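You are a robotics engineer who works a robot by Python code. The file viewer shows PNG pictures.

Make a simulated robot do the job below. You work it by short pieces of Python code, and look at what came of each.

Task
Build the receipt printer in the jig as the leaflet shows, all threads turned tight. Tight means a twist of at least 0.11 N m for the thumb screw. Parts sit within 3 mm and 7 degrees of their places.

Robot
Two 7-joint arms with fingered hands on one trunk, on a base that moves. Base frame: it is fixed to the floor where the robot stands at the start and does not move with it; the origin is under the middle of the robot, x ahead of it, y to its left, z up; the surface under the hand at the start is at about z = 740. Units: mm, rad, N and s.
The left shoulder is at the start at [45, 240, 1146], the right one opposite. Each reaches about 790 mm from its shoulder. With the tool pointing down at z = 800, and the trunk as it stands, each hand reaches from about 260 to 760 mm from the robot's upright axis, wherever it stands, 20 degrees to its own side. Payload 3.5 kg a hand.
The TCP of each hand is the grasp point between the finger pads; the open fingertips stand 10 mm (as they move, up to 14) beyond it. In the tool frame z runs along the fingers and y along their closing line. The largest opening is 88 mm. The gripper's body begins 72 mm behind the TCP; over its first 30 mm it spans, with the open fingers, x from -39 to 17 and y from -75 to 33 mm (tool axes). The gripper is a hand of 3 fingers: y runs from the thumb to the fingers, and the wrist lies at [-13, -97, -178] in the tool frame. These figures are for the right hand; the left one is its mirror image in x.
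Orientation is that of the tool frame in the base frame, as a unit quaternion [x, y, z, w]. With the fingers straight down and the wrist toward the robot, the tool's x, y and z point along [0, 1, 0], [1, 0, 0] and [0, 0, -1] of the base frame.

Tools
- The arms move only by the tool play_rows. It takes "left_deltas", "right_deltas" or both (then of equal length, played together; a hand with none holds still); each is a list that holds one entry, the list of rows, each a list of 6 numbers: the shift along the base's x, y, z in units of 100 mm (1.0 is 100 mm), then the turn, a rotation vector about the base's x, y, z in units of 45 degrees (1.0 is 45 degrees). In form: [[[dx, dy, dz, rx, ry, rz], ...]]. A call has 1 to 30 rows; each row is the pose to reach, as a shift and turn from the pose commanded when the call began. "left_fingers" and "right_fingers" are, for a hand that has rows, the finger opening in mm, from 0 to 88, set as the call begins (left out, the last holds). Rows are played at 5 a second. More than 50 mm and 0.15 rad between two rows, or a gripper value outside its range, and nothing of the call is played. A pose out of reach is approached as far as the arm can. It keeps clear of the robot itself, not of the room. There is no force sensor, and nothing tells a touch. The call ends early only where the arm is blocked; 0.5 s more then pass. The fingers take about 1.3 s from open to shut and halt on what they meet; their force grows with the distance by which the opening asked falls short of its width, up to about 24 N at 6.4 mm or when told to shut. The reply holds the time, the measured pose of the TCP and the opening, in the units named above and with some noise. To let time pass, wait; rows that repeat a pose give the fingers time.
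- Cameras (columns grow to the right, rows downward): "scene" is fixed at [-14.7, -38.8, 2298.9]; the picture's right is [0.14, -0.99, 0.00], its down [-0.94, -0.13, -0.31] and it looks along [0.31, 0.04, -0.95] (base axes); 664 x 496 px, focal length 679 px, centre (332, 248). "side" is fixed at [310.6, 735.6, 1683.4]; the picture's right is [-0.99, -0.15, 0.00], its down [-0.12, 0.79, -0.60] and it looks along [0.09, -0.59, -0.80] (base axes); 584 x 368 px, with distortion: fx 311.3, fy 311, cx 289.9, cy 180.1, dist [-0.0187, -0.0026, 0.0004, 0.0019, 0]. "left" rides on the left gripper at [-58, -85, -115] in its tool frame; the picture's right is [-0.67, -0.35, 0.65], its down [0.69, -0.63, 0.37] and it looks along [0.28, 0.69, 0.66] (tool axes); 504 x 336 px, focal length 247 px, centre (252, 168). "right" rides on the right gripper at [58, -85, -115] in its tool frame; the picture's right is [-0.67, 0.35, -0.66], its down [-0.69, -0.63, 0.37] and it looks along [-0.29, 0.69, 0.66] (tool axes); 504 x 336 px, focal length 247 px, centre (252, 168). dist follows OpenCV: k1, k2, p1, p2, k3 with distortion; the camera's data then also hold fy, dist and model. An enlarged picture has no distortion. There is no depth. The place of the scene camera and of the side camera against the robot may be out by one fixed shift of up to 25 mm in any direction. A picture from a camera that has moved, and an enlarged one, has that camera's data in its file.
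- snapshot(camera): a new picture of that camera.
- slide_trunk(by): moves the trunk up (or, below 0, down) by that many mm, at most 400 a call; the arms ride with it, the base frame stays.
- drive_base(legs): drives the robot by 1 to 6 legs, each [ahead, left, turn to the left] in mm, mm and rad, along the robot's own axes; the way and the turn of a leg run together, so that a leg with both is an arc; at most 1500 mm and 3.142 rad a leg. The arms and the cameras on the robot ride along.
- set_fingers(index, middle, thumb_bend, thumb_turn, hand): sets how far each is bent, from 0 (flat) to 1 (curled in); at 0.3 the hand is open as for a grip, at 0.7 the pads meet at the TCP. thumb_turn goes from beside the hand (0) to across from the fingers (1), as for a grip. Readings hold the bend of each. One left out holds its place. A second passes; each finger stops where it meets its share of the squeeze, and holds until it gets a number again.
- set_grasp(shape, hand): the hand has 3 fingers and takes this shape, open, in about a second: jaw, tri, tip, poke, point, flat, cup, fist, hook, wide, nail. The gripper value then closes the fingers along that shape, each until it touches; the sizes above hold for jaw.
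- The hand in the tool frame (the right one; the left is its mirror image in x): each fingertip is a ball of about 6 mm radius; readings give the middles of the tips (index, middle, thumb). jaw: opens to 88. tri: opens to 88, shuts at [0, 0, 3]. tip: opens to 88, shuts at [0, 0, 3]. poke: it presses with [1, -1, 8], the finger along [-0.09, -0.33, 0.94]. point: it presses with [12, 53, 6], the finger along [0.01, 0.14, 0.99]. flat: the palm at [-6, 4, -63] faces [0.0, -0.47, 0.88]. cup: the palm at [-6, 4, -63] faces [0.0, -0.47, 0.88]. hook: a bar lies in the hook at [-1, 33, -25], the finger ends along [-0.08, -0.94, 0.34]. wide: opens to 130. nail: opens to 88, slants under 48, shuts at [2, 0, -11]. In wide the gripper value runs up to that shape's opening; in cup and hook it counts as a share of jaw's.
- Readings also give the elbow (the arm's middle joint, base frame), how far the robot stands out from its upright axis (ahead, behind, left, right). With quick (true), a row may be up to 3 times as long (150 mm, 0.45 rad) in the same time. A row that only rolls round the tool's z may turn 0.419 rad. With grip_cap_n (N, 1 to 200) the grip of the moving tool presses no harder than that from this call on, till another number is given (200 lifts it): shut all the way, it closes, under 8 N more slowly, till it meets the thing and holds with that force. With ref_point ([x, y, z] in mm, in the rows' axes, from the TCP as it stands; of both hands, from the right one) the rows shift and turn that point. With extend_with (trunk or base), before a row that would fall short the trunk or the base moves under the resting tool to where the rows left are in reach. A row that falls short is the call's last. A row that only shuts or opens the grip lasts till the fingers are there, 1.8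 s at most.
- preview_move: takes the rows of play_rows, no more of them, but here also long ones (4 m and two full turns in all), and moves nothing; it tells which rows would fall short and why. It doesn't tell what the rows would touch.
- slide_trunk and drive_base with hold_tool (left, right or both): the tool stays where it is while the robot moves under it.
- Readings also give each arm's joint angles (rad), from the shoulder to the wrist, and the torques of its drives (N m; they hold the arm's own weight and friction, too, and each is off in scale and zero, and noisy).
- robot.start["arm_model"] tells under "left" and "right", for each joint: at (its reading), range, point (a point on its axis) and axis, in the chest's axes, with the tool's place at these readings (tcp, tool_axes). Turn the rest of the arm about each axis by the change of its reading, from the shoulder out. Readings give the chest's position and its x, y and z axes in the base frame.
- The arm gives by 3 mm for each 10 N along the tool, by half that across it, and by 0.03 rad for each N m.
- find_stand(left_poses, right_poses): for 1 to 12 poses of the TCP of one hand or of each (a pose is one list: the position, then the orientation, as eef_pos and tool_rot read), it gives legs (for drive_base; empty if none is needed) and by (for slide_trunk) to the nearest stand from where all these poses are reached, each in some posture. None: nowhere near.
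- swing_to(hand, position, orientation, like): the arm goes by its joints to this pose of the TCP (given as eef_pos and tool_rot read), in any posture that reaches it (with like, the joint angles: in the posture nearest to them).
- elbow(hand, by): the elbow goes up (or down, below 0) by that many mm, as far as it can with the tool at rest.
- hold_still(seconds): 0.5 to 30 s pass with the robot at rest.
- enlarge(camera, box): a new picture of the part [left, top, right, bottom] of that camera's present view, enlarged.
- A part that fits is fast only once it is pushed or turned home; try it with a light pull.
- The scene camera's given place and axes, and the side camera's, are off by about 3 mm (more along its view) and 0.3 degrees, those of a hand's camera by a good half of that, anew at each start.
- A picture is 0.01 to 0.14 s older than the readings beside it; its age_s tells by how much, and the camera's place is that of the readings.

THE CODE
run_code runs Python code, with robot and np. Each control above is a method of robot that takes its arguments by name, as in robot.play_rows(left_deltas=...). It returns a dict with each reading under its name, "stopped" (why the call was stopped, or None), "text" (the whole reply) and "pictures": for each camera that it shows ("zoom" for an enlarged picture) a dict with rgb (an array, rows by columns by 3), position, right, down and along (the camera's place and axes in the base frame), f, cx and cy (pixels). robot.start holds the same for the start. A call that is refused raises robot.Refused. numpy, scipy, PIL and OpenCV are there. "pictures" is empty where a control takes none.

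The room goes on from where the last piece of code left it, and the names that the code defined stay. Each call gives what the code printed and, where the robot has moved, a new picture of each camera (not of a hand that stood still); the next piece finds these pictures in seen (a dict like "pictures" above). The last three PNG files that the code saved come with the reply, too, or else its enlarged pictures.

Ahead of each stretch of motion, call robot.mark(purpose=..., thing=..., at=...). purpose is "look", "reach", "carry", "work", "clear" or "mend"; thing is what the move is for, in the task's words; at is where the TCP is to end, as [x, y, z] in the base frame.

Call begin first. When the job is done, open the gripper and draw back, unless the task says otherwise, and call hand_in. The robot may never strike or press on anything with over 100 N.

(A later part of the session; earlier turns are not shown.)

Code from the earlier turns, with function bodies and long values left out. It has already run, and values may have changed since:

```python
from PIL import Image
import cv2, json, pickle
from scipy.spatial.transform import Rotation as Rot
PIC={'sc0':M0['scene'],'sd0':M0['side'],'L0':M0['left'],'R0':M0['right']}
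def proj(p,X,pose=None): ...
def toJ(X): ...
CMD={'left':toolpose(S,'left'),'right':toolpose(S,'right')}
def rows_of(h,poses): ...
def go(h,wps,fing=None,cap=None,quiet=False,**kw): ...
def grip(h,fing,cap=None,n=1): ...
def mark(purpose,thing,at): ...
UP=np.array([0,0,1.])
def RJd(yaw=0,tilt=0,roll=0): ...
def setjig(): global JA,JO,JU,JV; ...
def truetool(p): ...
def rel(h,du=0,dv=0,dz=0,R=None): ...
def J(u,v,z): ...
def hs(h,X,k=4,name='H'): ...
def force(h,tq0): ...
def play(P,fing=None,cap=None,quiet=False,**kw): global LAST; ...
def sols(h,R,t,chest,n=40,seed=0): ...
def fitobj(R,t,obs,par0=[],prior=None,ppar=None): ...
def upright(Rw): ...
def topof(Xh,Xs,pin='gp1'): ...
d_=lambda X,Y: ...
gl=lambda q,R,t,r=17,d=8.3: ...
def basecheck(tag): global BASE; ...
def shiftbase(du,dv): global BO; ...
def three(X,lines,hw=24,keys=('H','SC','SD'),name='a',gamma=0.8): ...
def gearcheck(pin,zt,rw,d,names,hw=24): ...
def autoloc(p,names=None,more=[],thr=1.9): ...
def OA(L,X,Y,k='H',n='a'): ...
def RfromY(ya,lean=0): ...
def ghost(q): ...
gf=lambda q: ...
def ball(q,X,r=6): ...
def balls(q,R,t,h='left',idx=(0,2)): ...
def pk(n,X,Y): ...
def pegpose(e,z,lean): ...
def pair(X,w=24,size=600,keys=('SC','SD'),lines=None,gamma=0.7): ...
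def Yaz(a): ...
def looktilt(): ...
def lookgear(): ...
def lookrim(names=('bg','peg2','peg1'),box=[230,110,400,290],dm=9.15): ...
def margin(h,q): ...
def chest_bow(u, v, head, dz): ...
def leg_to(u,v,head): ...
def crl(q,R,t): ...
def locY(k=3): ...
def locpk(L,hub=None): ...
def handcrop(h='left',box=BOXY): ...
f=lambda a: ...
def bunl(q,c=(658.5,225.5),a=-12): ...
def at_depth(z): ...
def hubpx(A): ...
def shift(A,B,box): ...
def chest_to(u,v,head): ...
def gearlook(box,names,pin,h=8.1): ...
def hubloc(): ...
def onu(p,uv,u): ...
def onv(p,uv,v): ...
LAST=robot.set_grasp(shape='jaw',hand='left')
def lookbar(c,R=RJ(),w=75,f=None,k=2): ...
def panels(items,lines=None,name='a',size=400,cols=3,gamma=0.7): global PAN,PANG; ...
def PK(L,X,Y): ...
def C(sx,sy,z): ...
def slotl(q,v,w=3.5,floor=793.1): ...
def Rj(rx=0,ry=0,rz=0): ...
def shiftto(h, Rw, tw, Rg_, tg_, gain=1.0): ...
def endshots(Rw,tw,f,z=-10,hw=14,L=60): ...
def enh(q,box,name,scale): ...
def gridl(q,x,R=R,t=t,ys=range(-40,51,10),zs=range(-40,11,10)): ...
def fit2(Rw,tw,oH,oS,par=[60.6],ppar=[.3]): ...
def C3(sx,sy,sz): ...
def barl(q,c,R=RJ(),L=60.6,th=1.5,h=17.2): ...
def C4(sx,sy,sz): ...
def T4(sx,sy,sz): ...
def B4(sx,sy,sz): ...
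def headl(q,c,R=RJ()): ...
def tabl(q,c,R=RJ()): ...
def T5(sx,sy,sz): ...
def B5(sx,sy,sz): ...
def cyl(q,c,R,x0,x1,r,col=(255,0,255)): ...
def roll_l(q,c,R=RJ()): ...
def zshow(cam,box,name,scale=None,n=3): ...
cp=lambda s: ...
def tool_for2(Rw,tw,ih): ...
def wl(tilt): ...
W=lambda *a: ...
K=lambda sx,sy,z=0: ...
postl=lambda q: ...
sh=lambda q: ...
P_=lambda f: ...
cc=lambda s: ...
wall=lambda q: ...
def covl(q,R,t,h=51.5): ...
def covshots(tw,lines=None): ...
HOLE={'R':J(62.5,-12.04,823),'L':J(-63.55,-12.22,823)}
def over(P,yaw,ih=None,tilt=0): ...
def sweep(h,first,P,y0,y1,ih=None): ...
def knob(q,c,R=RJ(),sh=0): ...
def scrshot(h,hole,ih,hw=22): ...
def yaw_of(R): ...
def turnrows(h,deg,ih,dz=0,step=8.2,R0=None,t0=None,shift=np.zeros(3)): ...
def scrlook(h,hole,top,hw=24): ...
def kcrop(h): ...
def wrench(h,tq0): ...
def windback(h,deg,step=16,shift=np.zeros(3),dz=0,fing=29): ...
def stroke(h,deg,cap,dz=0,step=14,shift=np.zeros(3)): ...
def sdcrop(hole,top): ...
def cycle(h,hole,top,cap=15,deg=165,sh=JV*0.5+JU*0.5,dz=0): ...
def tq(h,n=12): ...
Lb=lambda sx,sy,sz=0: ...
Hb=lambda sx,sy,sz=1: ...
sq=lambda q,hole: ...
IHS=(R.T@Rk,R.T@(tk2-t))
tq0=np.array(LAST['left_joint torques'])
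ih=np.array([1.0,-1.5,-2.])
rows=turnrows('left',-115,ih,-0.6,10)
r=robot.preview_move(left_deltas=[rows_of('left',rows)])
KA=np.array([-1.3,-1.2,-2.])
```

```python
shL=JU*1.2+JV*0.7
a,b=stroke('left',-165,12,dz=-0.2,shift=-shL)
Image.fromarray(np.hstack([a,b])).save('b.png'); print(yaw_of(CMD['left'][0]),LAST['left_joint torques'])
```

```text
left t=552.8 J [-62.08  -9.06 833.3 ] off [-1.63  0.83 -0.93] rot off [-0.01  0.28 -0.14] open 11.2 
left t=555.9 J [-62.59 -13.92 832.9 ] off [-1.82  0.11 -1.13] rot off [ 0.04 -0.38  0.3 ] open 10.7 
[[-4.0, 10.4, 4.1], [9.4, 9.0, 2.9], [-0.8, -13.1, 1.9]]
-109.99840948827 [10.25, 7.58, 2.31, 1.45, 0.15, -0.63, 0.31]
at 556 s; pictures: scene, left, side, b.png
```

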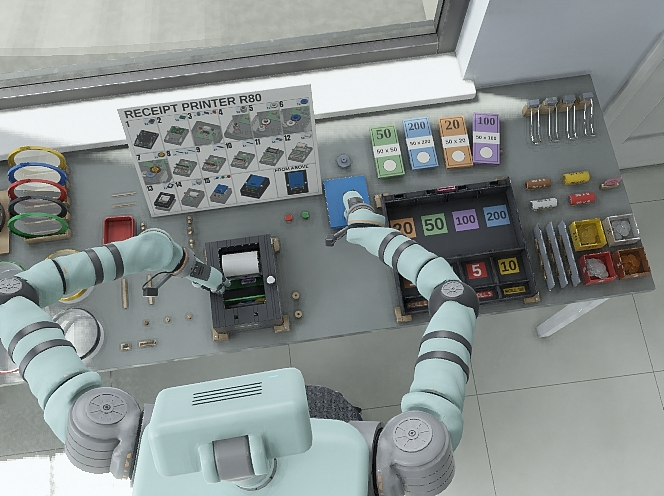

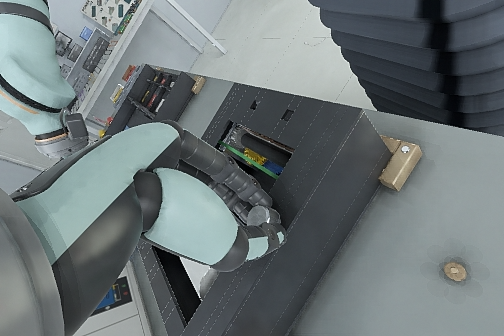

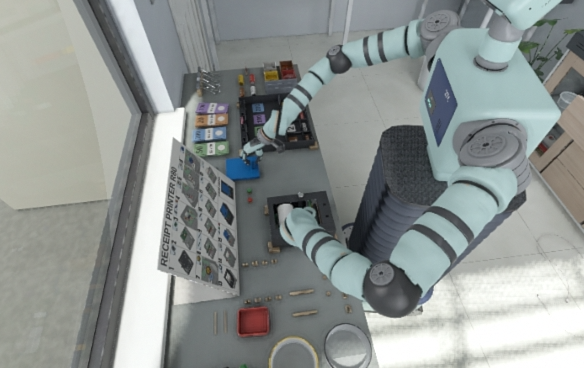

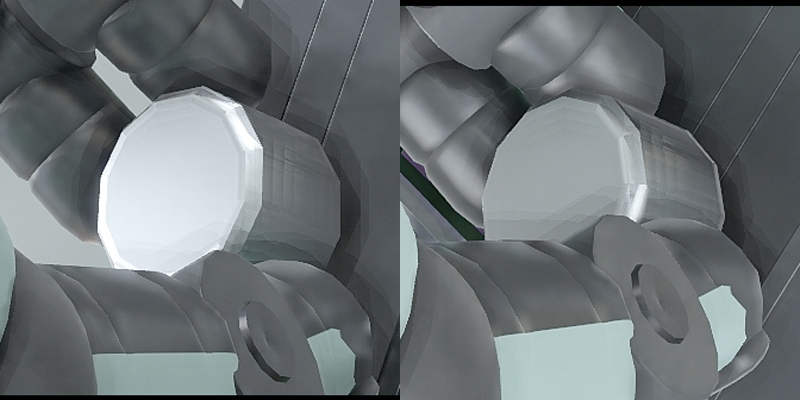

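```python
ims=[]
for i in range(3):
    windback('left',165,step=14,shift=shL)
    X=HOLE['L'].copy(); X[2]=836.5
    a,b=stroke('left',-165,14,dz=-0.1,shift=-shL)
    ims.append(np.vstack([a,b])); print(LAST['left_joint torques'])
Image.fromarray(np.hstack(ims)).save('b.png')
```

```text
left t=560.2 J [-60.63  -8.76 834.6 ] off [-0.18  1.13  0.57] rot off [ 0.45 -0.08 -0.02] open 29.1 
left t=561.7 J [-61.59  -8.48 833.5 ] off [-1.14  1.42 -0.53] rot off [ 0.4   0.33 -0.25] open 10.9 
left t=564.7 J [-64.48 -16.07 833.1 ] off [-3.72 -2.03 -0.83] rot off [-0.54 -0.31  0.19] open 9.1 
[[-5.6, 8.3, 2.8], [8.9, 10.7, 2.7], [-1.3, -11.5, 2.0]]
[12.91, 7.6, 4.62, -0.48, -0.39, 0.69, 0.0]
left t=569.3 J [-61.7   -9.18 833.1 ] off [-1.25  0.72 -0.83] rot off [0.25 0.02 0.34] open 28.2 
left t=570.8 J [-61.69  -9.49 832.7 ] off [-1.24  0.4  -1.23] rot off [0.24 0.28 0.09] open 11.0 
left t=573.8 J [-63.69 -16.2  833.4 ] off [-2.92 -2.17 -0.43] rot off [-0.61 -0.16  0.3 ] open 9.6 
[[-4.1, 8.5, 1.7], [9.9, 10.9, 3.3], [-0.8, -11.1, 2.1]]
[13.06, 5.94, 4.87, 0.6, 0.01, 0.96, 0.05]
left t=578.7 J [-62.43 -10.94 833.6 ] off [-1.98 -1.05 -0.23] rot off [ 0.04  0.12 -0.25] open 28.2 
left t=579.9 J [-62.63 -10.57 833.4 ] off [-2.18 -0.67 -0.43] rot off [ 0.04  0.12 -0.25] open 12.1 
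left t=583.0 J [-63.42 -13.57 832.2 ] off [-2.66  0.47 -1.53] rot off [-0.25 -0.52  0.07] open 11.7 
[[-5.2, 9.5, 3.4], [8.7, 10.2, 2.9], [-1.0, -13.3, 2.2]]
[11.25, 7.28, 3.48, 1.23, 0.1, 0.11, 0.23]
at 583 s; pictures: scene, side, b.png
```

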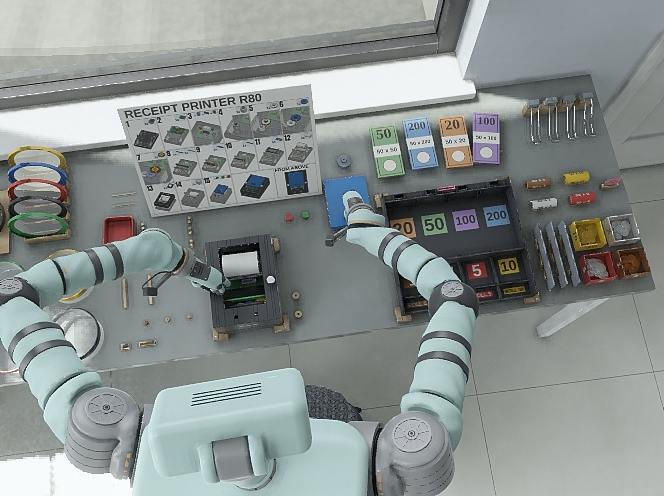

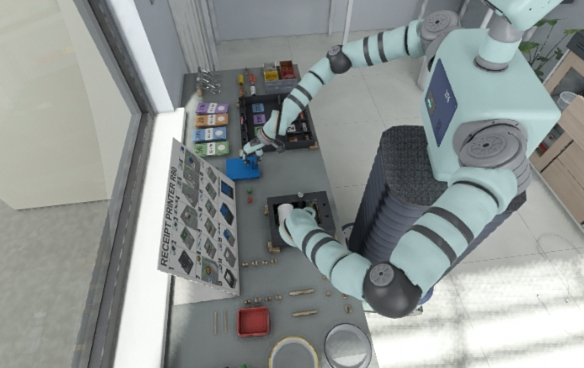

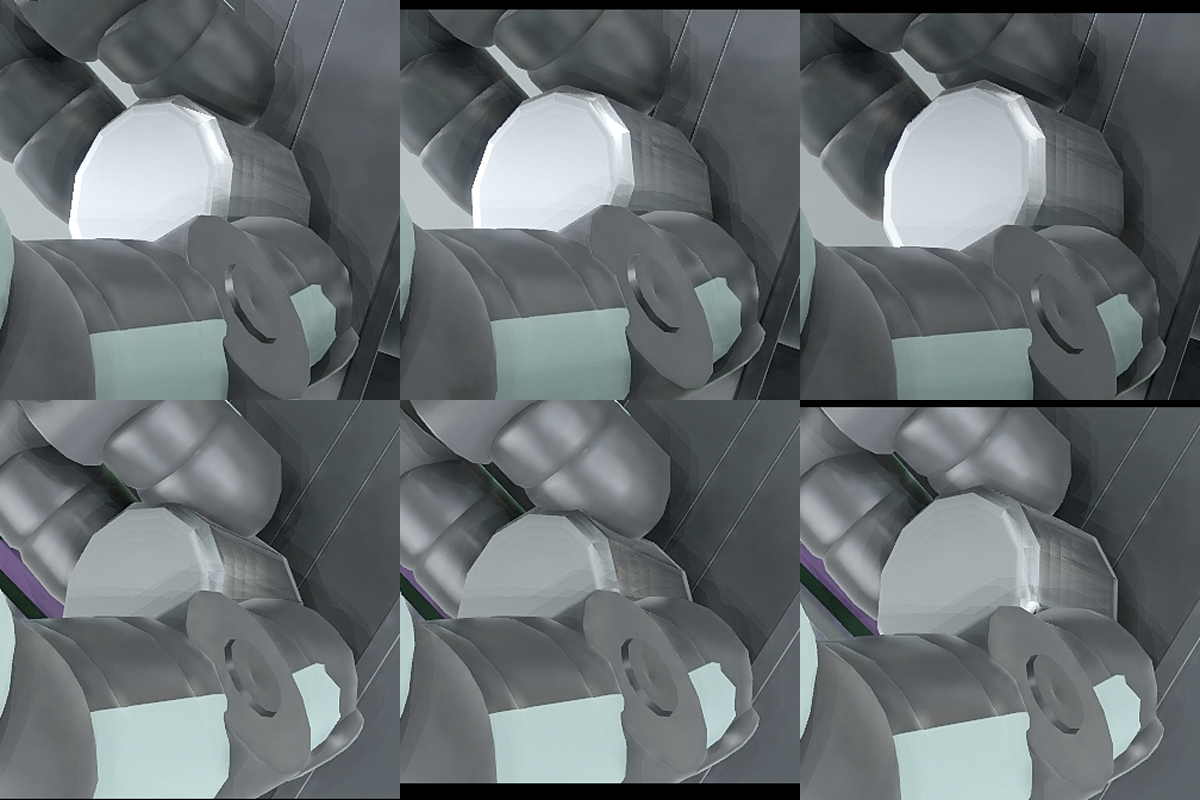

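```python
windback('left',165,step=14,shift=shL)
X=HOLE['L'].copy(); X[2]=835.5
hs('left',X-UP*5,4,'H'); R,t=truetool('H'); print('tool',toJ(t),'knob in tool',R.T@(X-t))
hs('left',X-UP*5,2,'H2')
panels([('H',X-UP*6,22),('H2',X-UP*6,45)],size=600,cols=2,lines=lambda q: knob(q,X)+covl(q) if False else knob(q,X))
```

```text
left t=587.3 J [-62.19  -8.72 834.7 ] off [-1.73  1.17  0.97] rot off [0.24 0.28 0.09] open 29.5 
tool [-62.11  -9.53 833.99] knob in tool [ 1.75 -0.27 -1.54]
at 587 s; pictures: scene, left, side, a.png
```

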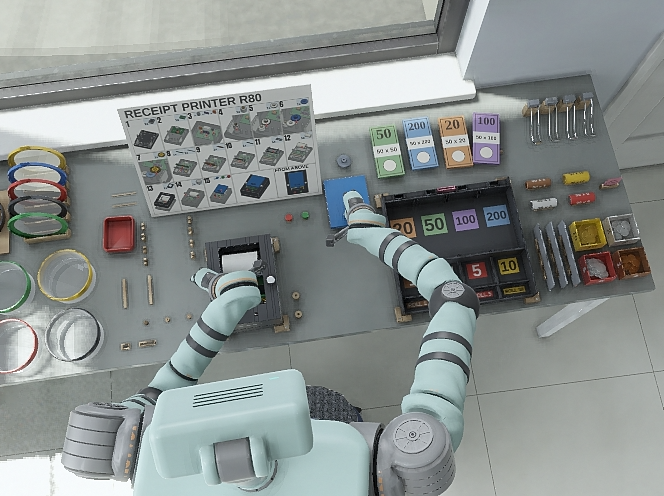

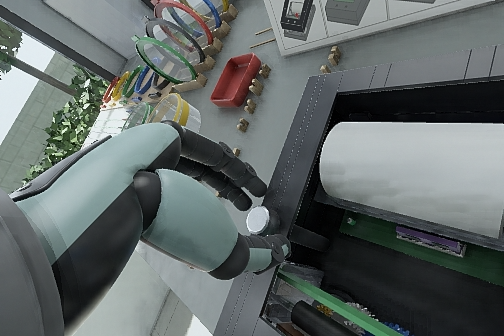

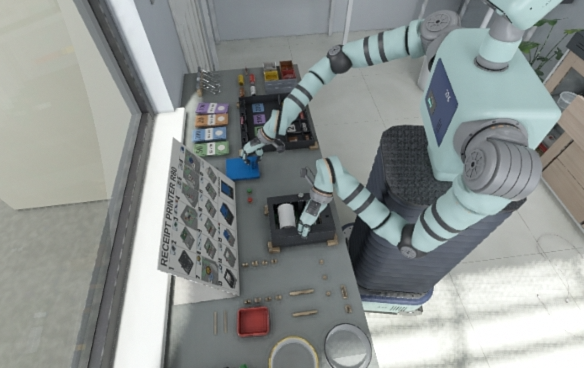

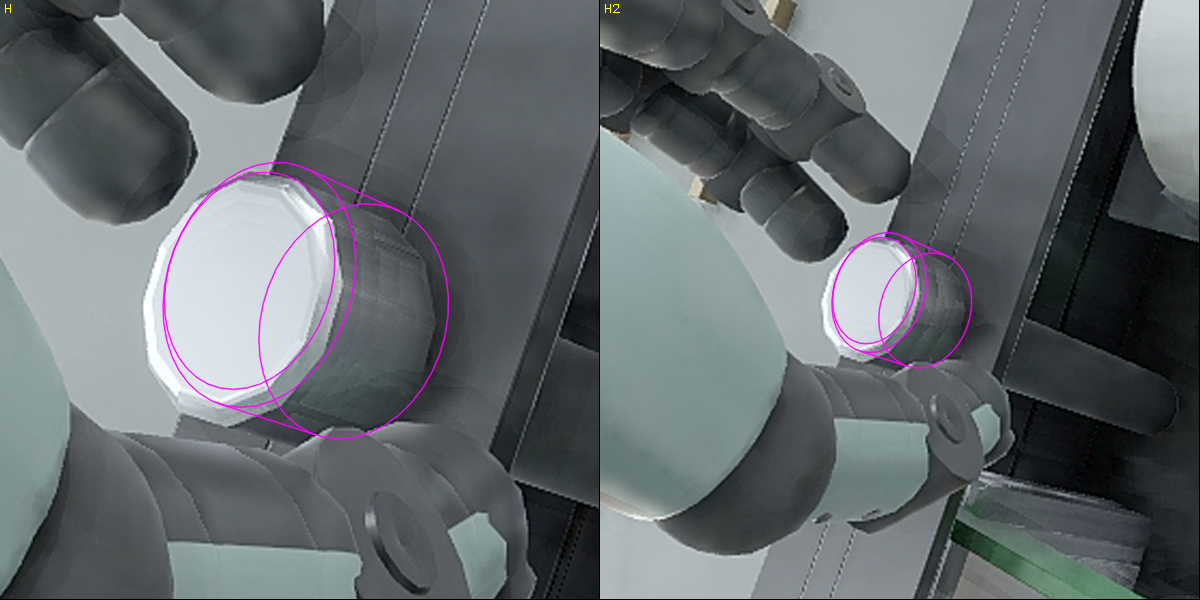

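```python
def ktop(k,X,hw=13,n=400):
    p=PIC[k] if isinstance(k,str) else k
    g=np.linspace(-hw,hw,n); U,V=np.meshgrid(g,-g)
    P=X+U.reshape(-1,1)*JU+V.reshape(-1,1)*JV
    q=proj(p,P).reshape(n,n,2).astype(np.float32)-0.5
    im=cv2.remap(p['rgb'],q[...,0],q[...,1],cv2.INTER_CUBIC)
    return (255*(im/255.)**0.8).astype(np.uint8)
X=HOLE['L'].copy(); X[2]=835.0
KT=[ktop('H',X)]
a,b=stroke('left',-165,18,dz=-0.1,shift=-shL); print(LAST['left_joint torques'])
KT.append(ktop('H',X))
Image.fromarray(np.vstack([np.hstack([a,b]),np.hstack(KT)])).save('b.png')
```

```text
left t=588.6 J [-61.08  -9.57 832.4 ] off [-0.63  0.32 -1.33] rot off [0.14 0.33 0.09] open 10.6 
left t=591.7 J [-59.07 -17.16 833.3 ] off [ 1.7  -3.13 -0.33] rot off [-0.33 -0.38 -0.16] open 2.4 
[[-5.8, 4.9, 4.1], [9.0, 6.1, 2.6], [-9.6, 0.8, -1.7]]
[11.86, 10.65, 2.95, -2.22, -0.99, -0.32, 0.04]
at 592 s; pictures: scene, left, side, b.png
```

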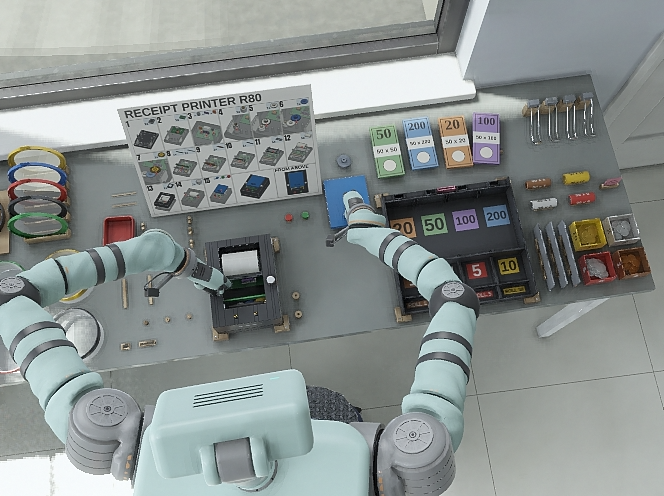

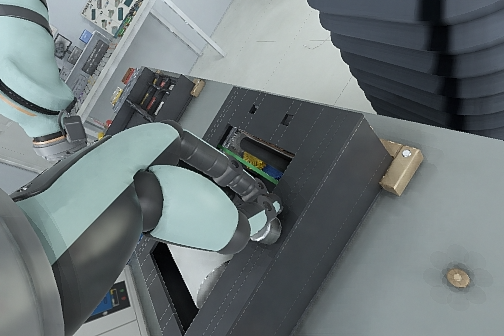

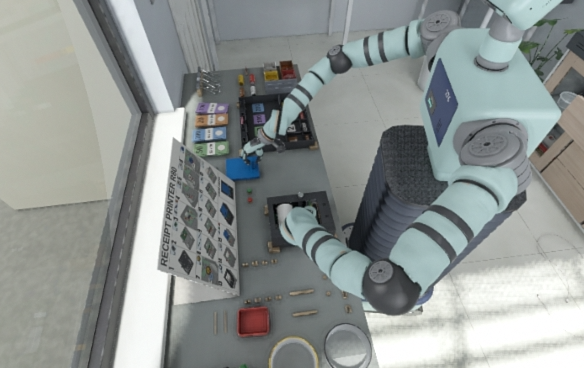

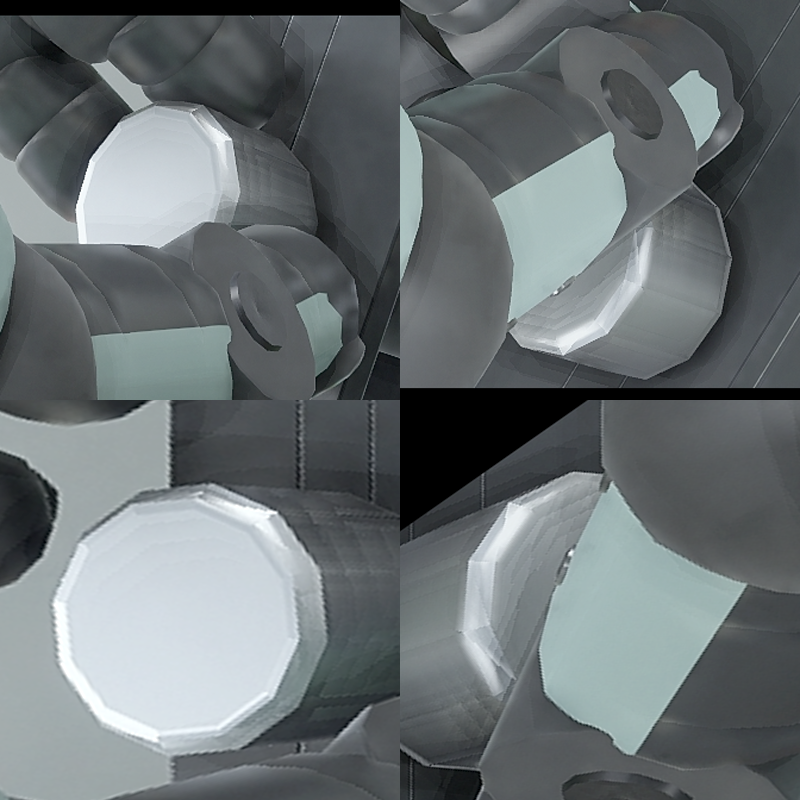

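```python
grip('left',30,n=1); print(LAST['left_fingertips'])
ka=KA*np.array([-1,1,1])
play({'left':turnrows('left',110,ka,0,14,shift=shL*0.8)})
X=HOLE['L'].copy(); X[2]=835.0
scrlook('left',HOLE['L'],834.8)
hs('left',X-UP*5,4,'H'); KT.append(ktop('H',X))
Image.fromarray(np.hstack([KT[0],KT[-1]])).save('b.png'); print(yaw_of(CMD['left'][0]),LAST['left_joint torques'])
```

```text
left t=593.3 J [-63.27 -13.4  831.2 ] off [-2.5   0.63 -2.43] rot off [-0.07 -0.34 -0.04] open 30.3 
[[-5.5, 21.1, 2.7], [8.8, 20.9, 2.6], [-0.1, -22.2, 3.5]]
left t=595.5 J [-60.72 -10.09 833.8 ] off [-1.58  0.52  0.17] rot off [ 0.43 -0.07  0.07] open 30.1 
tool [-60.58  -9.93 833.62] knob in tool [ 2.3  -1.21 -1.23]
0.0015905117299856732 [6.88, 5.17, 2.69, 3.83, -0.34, 0.03, 0.17]
at 595 s; pictures: scene, left, side, a.png, b.png
```

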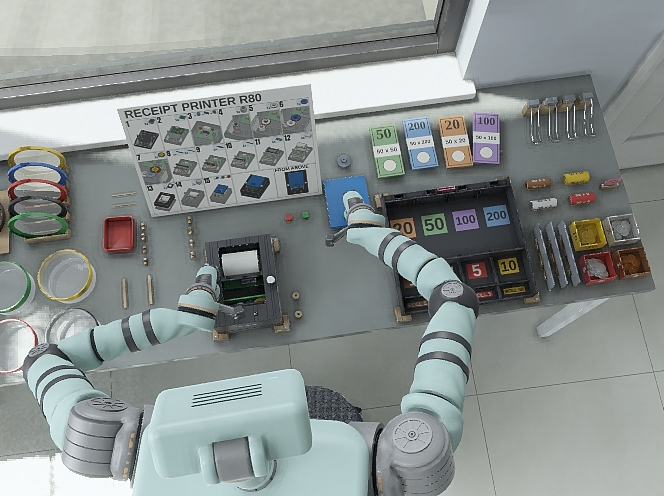

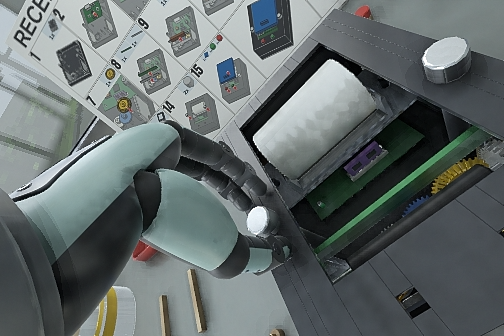

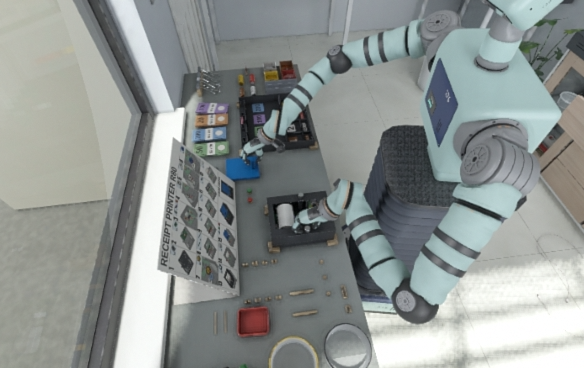

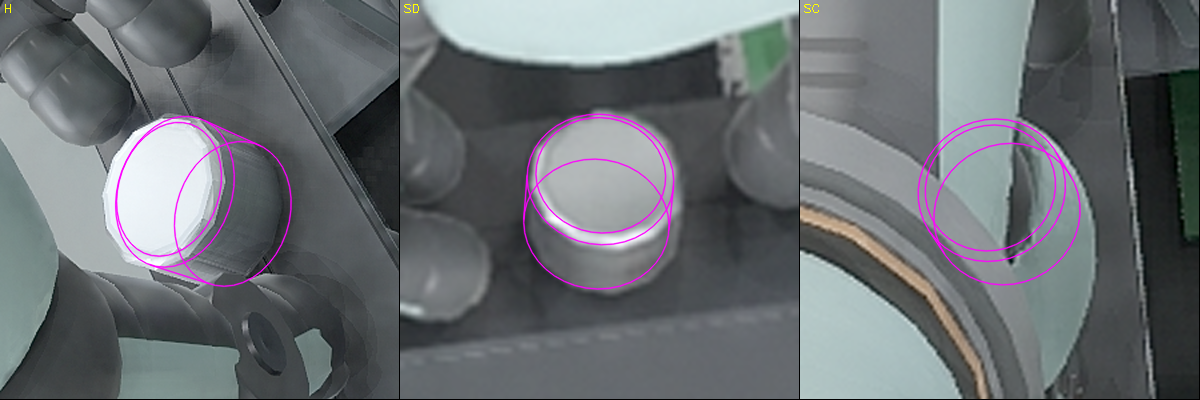

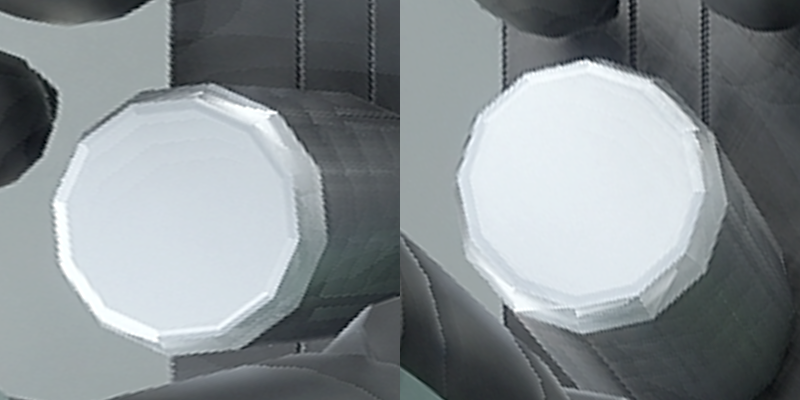

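```python
go('left',[rel('left',-2.8,0,-0.6)],vmax=2)
X=HOLE['L'].copy(); X[2]=834.7
def kin(h='left',X=None):
    k='H' if h=='left' else 'HR'
    hs(h,X-UP*5,4,k); R,t=truetool(k); print('tool',toJ(t),'X in tool',R.T@(X-t)); return ktop(k,X)
k0=kin('left',X); Image.fromarray(k0).save('b.png')
```

```text
left t=596.4 J [-63.93  -9.66 831.4 ] off [-1.99  0.95 -1.63] rot off [0.36 0.02 0.07] open 30.1 
tool [-64.54 -10.04 832.03] X in tool [-1.68 -1.1  -2.65]
at 596 s; pictures: scene, left, side, b.png
```

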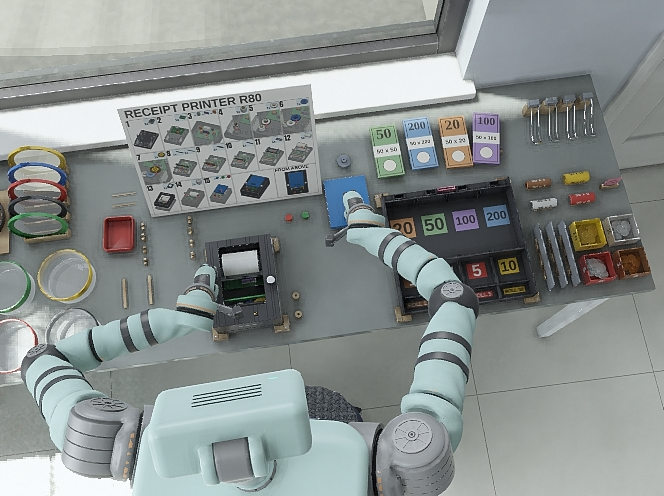

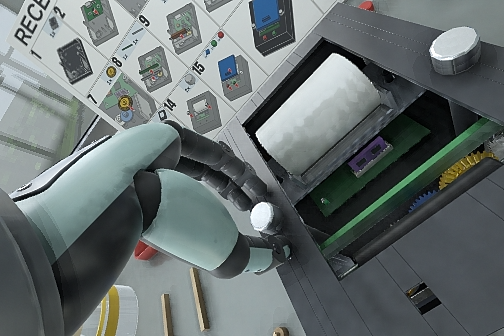

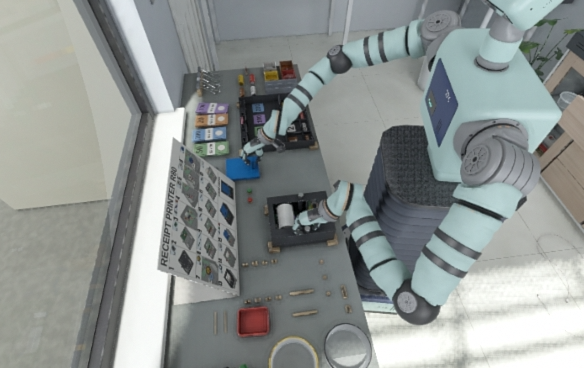

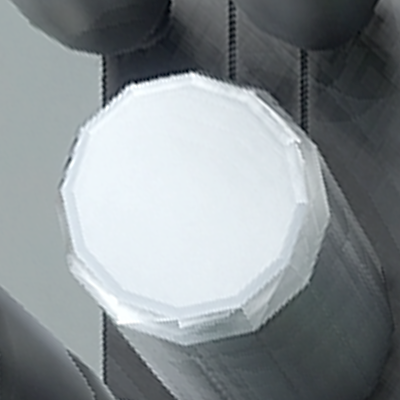

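```python
def tqs(h,n=12):
    return np.mean([robot.snapshot(camera='scene').get(h+'_joint torques',LAST[h+'_joint torques']) for i in range(n)],0)
KA=np.array([0.,-1.0,-2.]); ka=KA*np.array([-1,1,1])
grip('left',0,cap=200,n=1); print(LAST['left_fingertips'],LAST['left_joint torques'])
k1=kin('left',X)
play({'left':turnrows('left',-20,ka,0.4,6)}); print(LAST['left_fingertips'],LAST['left_joint torques'])
k2=kin('left',X)
Image.fromarray(np.hstack([k0,k1,k2])).save('b.png')
```

```text
left t=597.7 J [-64.88  -9.69 832.1 ] off [-2.93  0.92 -0.93] rot off [0.39 0.18 0.07] open 10.0 
[[-6.2, 12.2, 3.6], [10.0, 4.9, 3.5], [-0.8, -16.4, 3.3]] [6.43, 5.06, 1.43, 3.95, 0.13, 0.04, 0.17]
tool [-65.32  -9.89 832.55] X in tool [-2.45 -1.26 -2.12]
left t=599.1 J [-66.45  -7.97 831.5 ] off [-4.85  2.72 -1.93] rot off [ 0.26 -0.1  -0.01] open 4.5 
[[-6.4, 10.5, 4.1], [8.7, 2.2, 2.3], [-0.7, -12.1, 2.3]] [9.55, 4.44, 3.44, 4.38, -0.58, 0.83, 0.32]
tool [-66.5   -8.69 831.67] X in tool [-4.27 -1.07 -2.96]
at 599 s; pictures: scene, left, side, b.png
```

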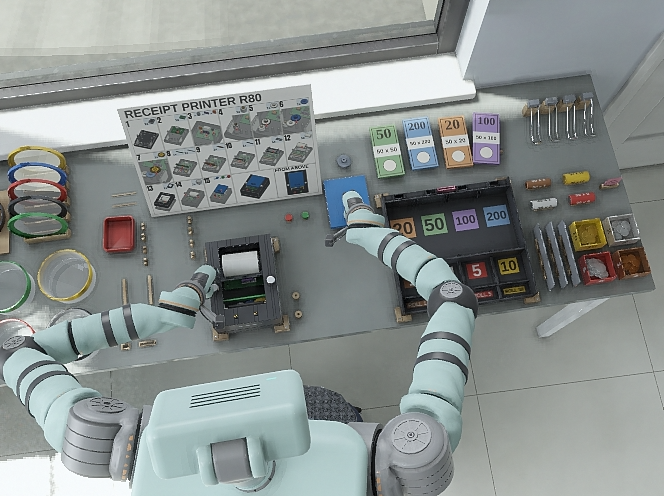

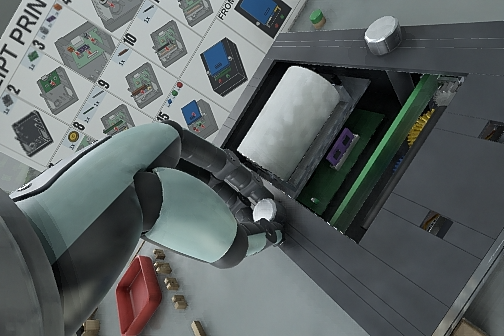

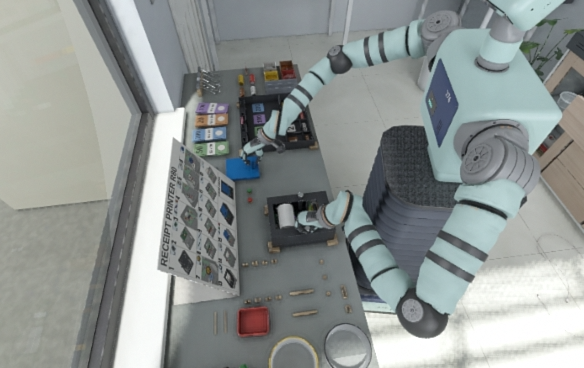

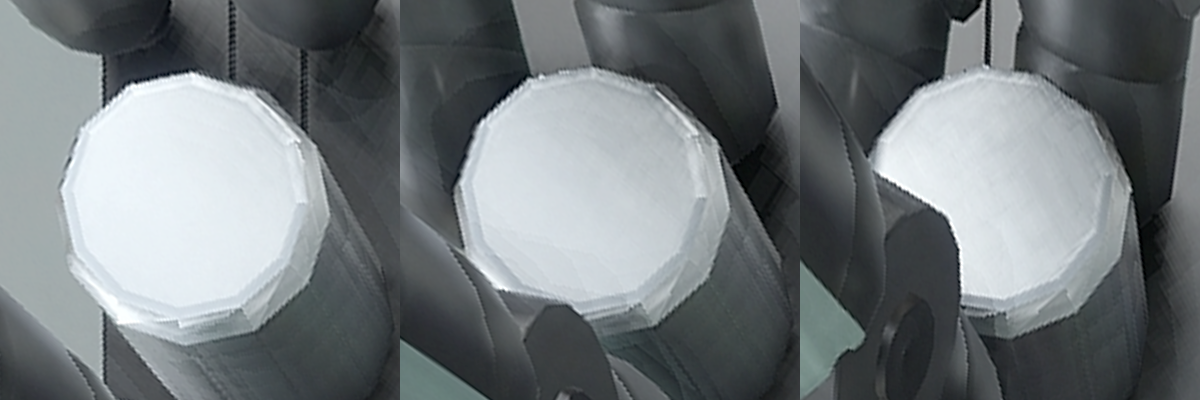

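```python
AX=J(-61.2,-12.2,833.6); kaL=np.array([1.0,-1.0,0])
def kpose(yaw,A=None):
    A=AX if A is None else A
    R=RJd(yaw); return (A-R@kaL,R)
def krows(y0,y1,step=14,A=None):
    Rc,tc=CMD['left']; t0,R0=kpose(y0,A); e=tc-t0; eR=Rot.from_matrix(Rc@R0.T).as_rotvec()
    n=int(np.ceil(abs(y1-y0)/step))+1; w=np.ones(n); w[0]=w[-1]=0.5; s=np.cumsum(w)/w.sum(); out=[]
    for x in s:
        t,R=kpose(y0+(y1-y0)*x,A); out.append((t+e*(1-x),Rot.from_rotvec(eR*(1-x)).as_matrix()@R))
    return out
print(np.degrees(Rot.from_matrix(CMD['left'][0]@RJd(-20).T).as_rotvec()))
Rc,tc=CMD['left']
play({'left':[(tc,Rc)]*3+krows(-20,25,12)},{'left':29})
k0=kin('left',X); Image.fromarray(k0).save('b.png')
```

```text
[-0.95  0.15  0.  ]
left t=602.0 J [-61.   -11.05 833.4 ] off [-0.29 -0.18 -0.2 ] rot off [ 0.24  0.1  -0.02] open 31.0 
tool [-61.87 -11.02 833.39] X in tool [ 0.99  0.32 -1.31]
at 602 s; pictures: scene, left, side, b.png
```

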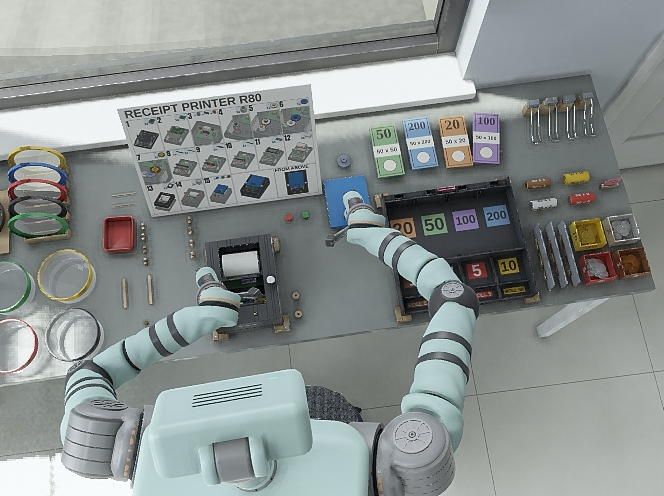

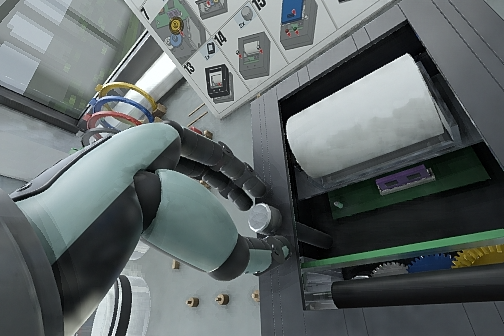

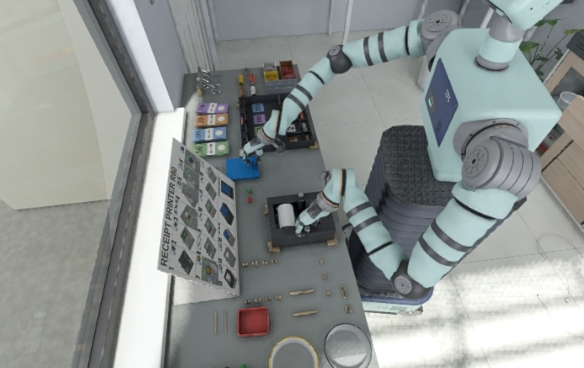

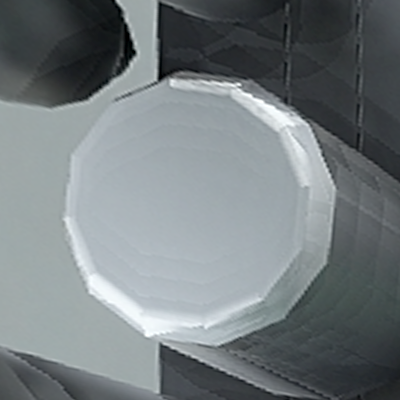

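```python
grip('left',0,cap=11,n=1); print(LAST['left_fingertips'])
k1=kin('left',X)
play({'left':krows(25,-110,14)}); print(LAST['left_fingertips'],LAST['left_joint torques'])
k2=kin('left',X)
Image.fromarray(np.hstack([k0,k1,k2])).save('b.png')
```

```text
left t=603.7 J [-61.   -11.05 833.4 ] off [-0.29 -0.18 -0.2 ] rot off [ 0.09 -0.07  0.13] open 12.5 
[[-5.4, 10.8, 3.1], [9.2, 10.3, 3.3], [0.1, -13.4, 2.3]]
tool [-61.94 -11.03 833.39] X in tool [ 0.92  0.3  -1.31]
left t=606.5 J [-62.36 -13.15 831.8 ] off [-1.76  0.33 -1.8 ] rot off [-0.33 -0.25  0.19] open 9.4 
[[-6.3, 9.8, 2.6], [9.2, 10.3, 3.3], [-1.1, -13.4, 3.2]] [10.41, 4.98, 3.36, 2.23, 0.34, 0.12, 0.25]
tool [-63.04 -13.13 832.68] X in tool [ 1.9  -0.52 -2.03]
at 606 s; pictures: scene, left, side, b.png
```

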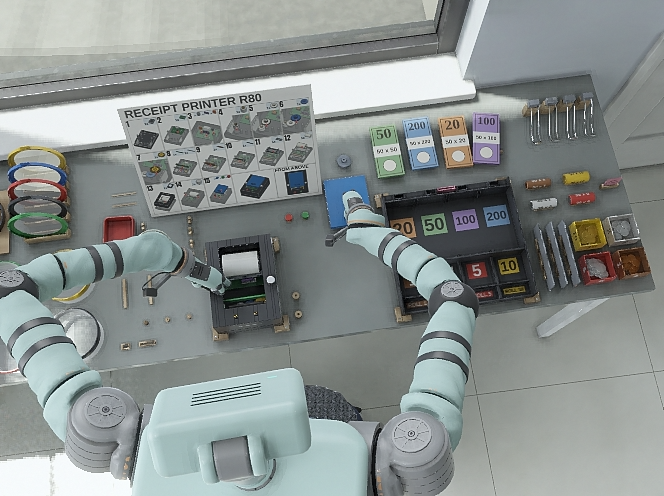

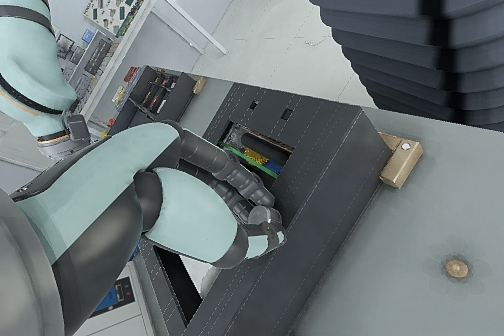

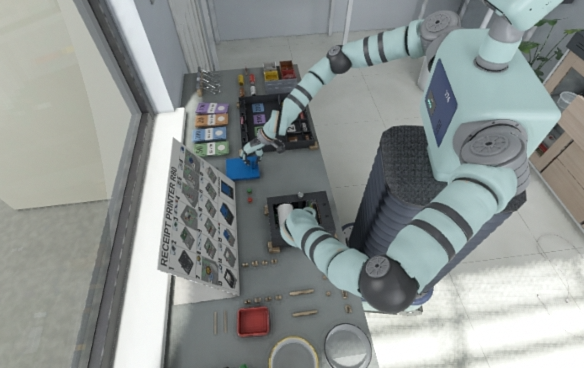

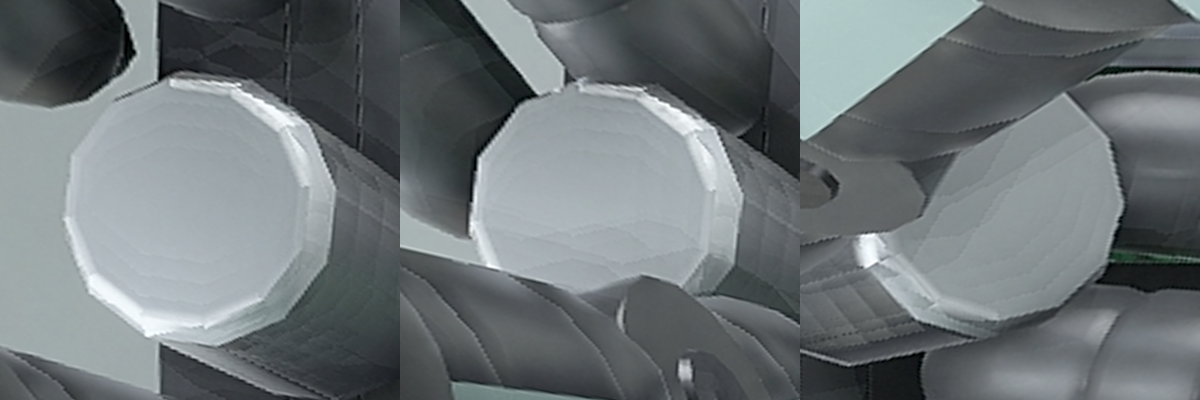

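```python
play({'left':krows(-110,-119,6)}); print(LAST['left_fingertips'],LAST['left_joint torques'])
k3=kin('left',X)
Image.fromarray(np.hstack([k2,k3])).resize((1200,600),Image.BICUBIC).save('b.png')
```

```text
left t=607.4 J [-62.64 -13.38 832.5 ] off [-1.83  0.18 -1.1 ] rot off [-0.01 -0.62  0.22] open 9.9 
[[-6.3, 9.8, 2.6], [9.2, 10.3, 3.3], [0.1, -14.2, 1.5]] [10.29, 4.8, 2.93, 2.28, 0.5, -0.01, 0.23]
tool [-63.42 -14.22 831.92] X in tool [ 2.95 -0.99 -2.78]
at 607 s; pictures: scene, left, side, b.png
```

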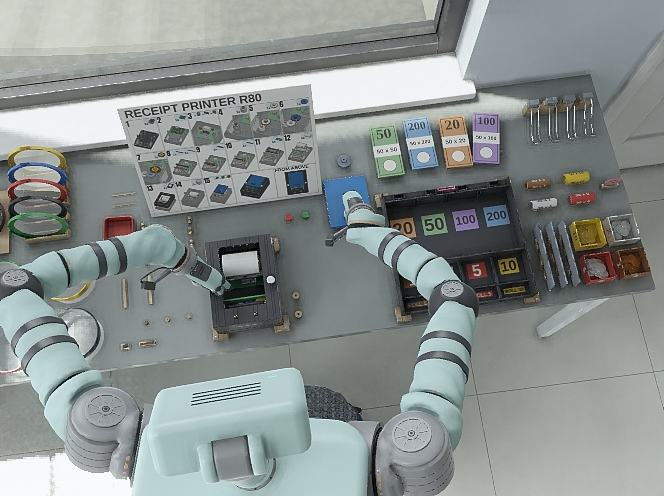

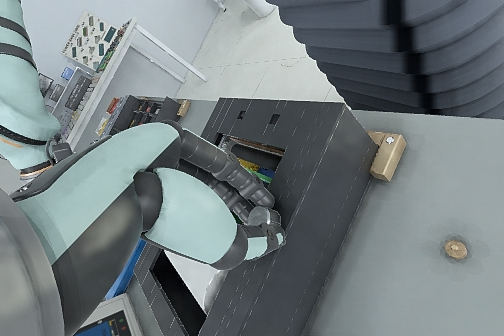

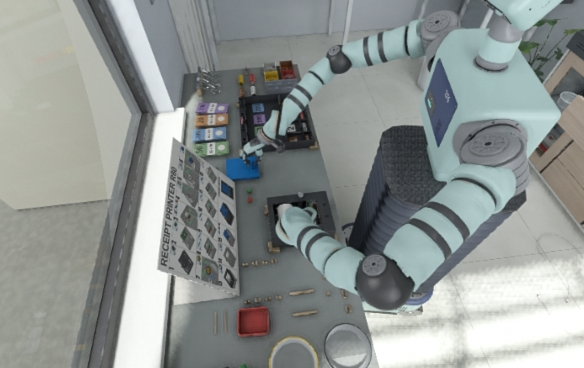

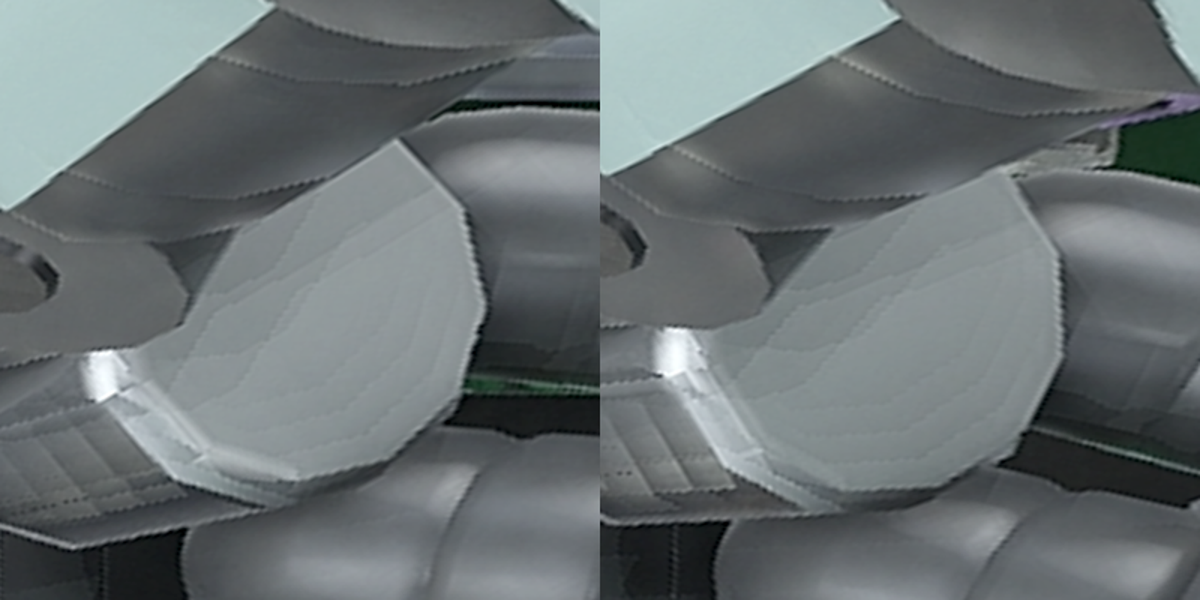

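```python
def lcycle(y0,y1=25,cap=11,yend=-119,split=9):
    Rc,tc=CMD['left']
    play({'left':[(tc,Rc)]*2+krows(y0,y1,14)},{'left':29})
    k0=kin('left',X)
    grip('left',0,cap=cap,n=1); print(LAST['left_fingertips'])
    play({'left':krows(y1,yend+split,14)}); print(LAST['left_fingertips'],LAST['left_joint torques'])
    k2=kin('left',X)
    play({'left':krows(yend+split,yend,9)}); print(LAST['left_fingertips'],LAST['left_joint torques'])
    k3=kin('left',X)
    Image.fromarray(np.hstack([k0,k2,k3])).save('b.png')
AX=J(-61.0,-11.9,833.7)
lcycle(-119)
```

```text
left t=612.2 J [-60.29 -10.75 834.2 ] off [ 0.23 -0.17  0.5 ] rot off [ 0.17 -0.15  0.13] open 29.5 
tool [-61.48 -10.5  833.59] X in tool [ 1.56  0.01 -1.12]
left t=613.5 J [-60.06 -11.02 833.8 ] off [ 0.46 -0.45  0.1 ] rot off [ 0.17 -0.15  0.13] open 13.0 
[[-4.2, 11.5, 3.8], [9.1, 11.1, 3.2], [0.1, -12.9, 1.9]]
left t=616.4 J [-62.94 -11.94 831.7 ] off [-2.53  1.24 -2.  ] rot off [-0.18 -0.54 -0.16] open 12.3 
[[-4.8, 9.7, 3.0], [8.7, 10.0, 3.5], [-2.7, -12.4, 2.9]] [12.31, 4.85, 4.56, 1.96, 0.47, 0.59, 0.16]
tool [-63.6  -12.36 832.35] X in tool [ 1.37  0.27 -2.35]
left t=617.2 J [-63.16 -11.98 831.9 ] off [-2.55  1.28 -1.8 ] rot off [-0.24 -0.27  0.11] open 11.1 
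[[-4.8, 9.7, 3.0], [8.7, 10.0, 3.5], [-1.1, -12.8, 3.6]] [12.35, 4.84, 4.69, 1.66, 0.45, 0.63, 0.11]
tool [-63.71 -13.25 831.97] X in tool [ 2.23 -0.29 -2.74]
at 617 s; pictures: scene, side, b.png
```

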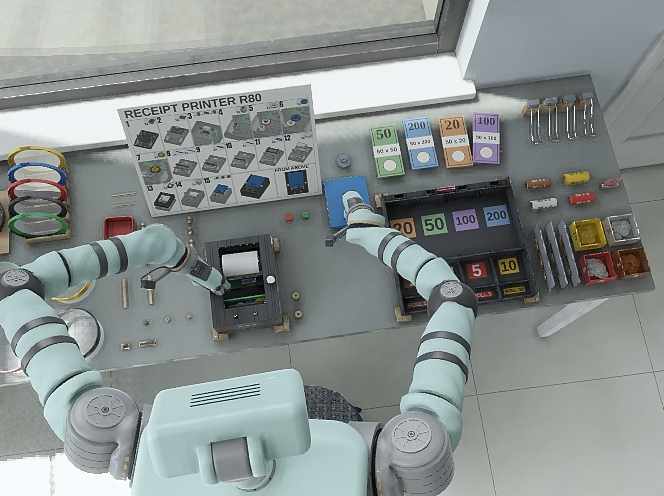

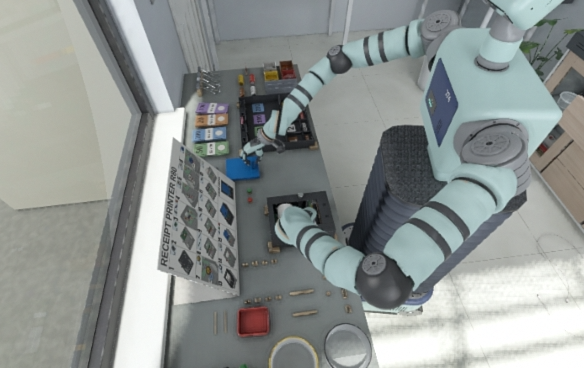

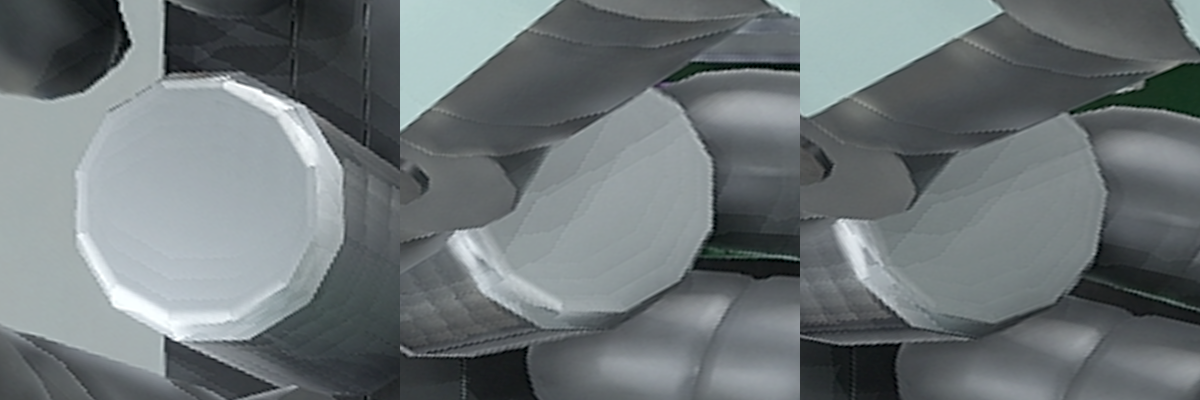

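```python
lcycle(-119,cap=12)
```

```text
left t=621.5 J [-62.75 -10.95 832.3 ] off [-2.23 -0.38 -1.4 ] rot off [ 0.09 -0.07  0.09] open 29.8 
tool [-62.76 -10.91 831.87] X in tool [ 0.23 -0.16 -2.83]
left t=623.7 J [-62.28 -10.78 832.2 ] off [-1.76 -0.21 -1.5 ] rot off [ 0.    0.   -0.12] open 13.2 
[[-5.1, 10.8, 3.6], [10.1, 10.0, 3.1], [0.0, -12.7, 1.0]]
left t=626.4 J [-64.28 -12.58 832.7 ] off [-3.87  0.6  -1.  ] rot off [-0.22 -0.29 -0.04] open 12.7 
[[-5.1, 10.8, 3.6], [9.4, 11.1, 3.1], [-0.5, -12.3, 2.0]] [12.33, 5.07, 4.92, 1.61, 0.4, 0.69, 0.13]
tool [-63.87 -12.38 832.25] X in tool [ 1.49  0.51 -2.45]
left t=627.1 J [-64.76 -12.44 832.6 ] off [-4.15  0.82 -1.1 ] rot off [-0.54 -0.39 -0.01] open 12.5 
[[-4.6, 10.4, 2.9], [9.4, 11.1, 3.1], [-0.2, -11.6, 1.7]] [13.83, 5.52, 5.37, 1.02, 0.25, 1.14, 0.07]
tool [-64.58 -12.95 832.72] X in tool [ 2.38  0.62 -1.98]
at 627 s; pictures: scene, side, b.png
```

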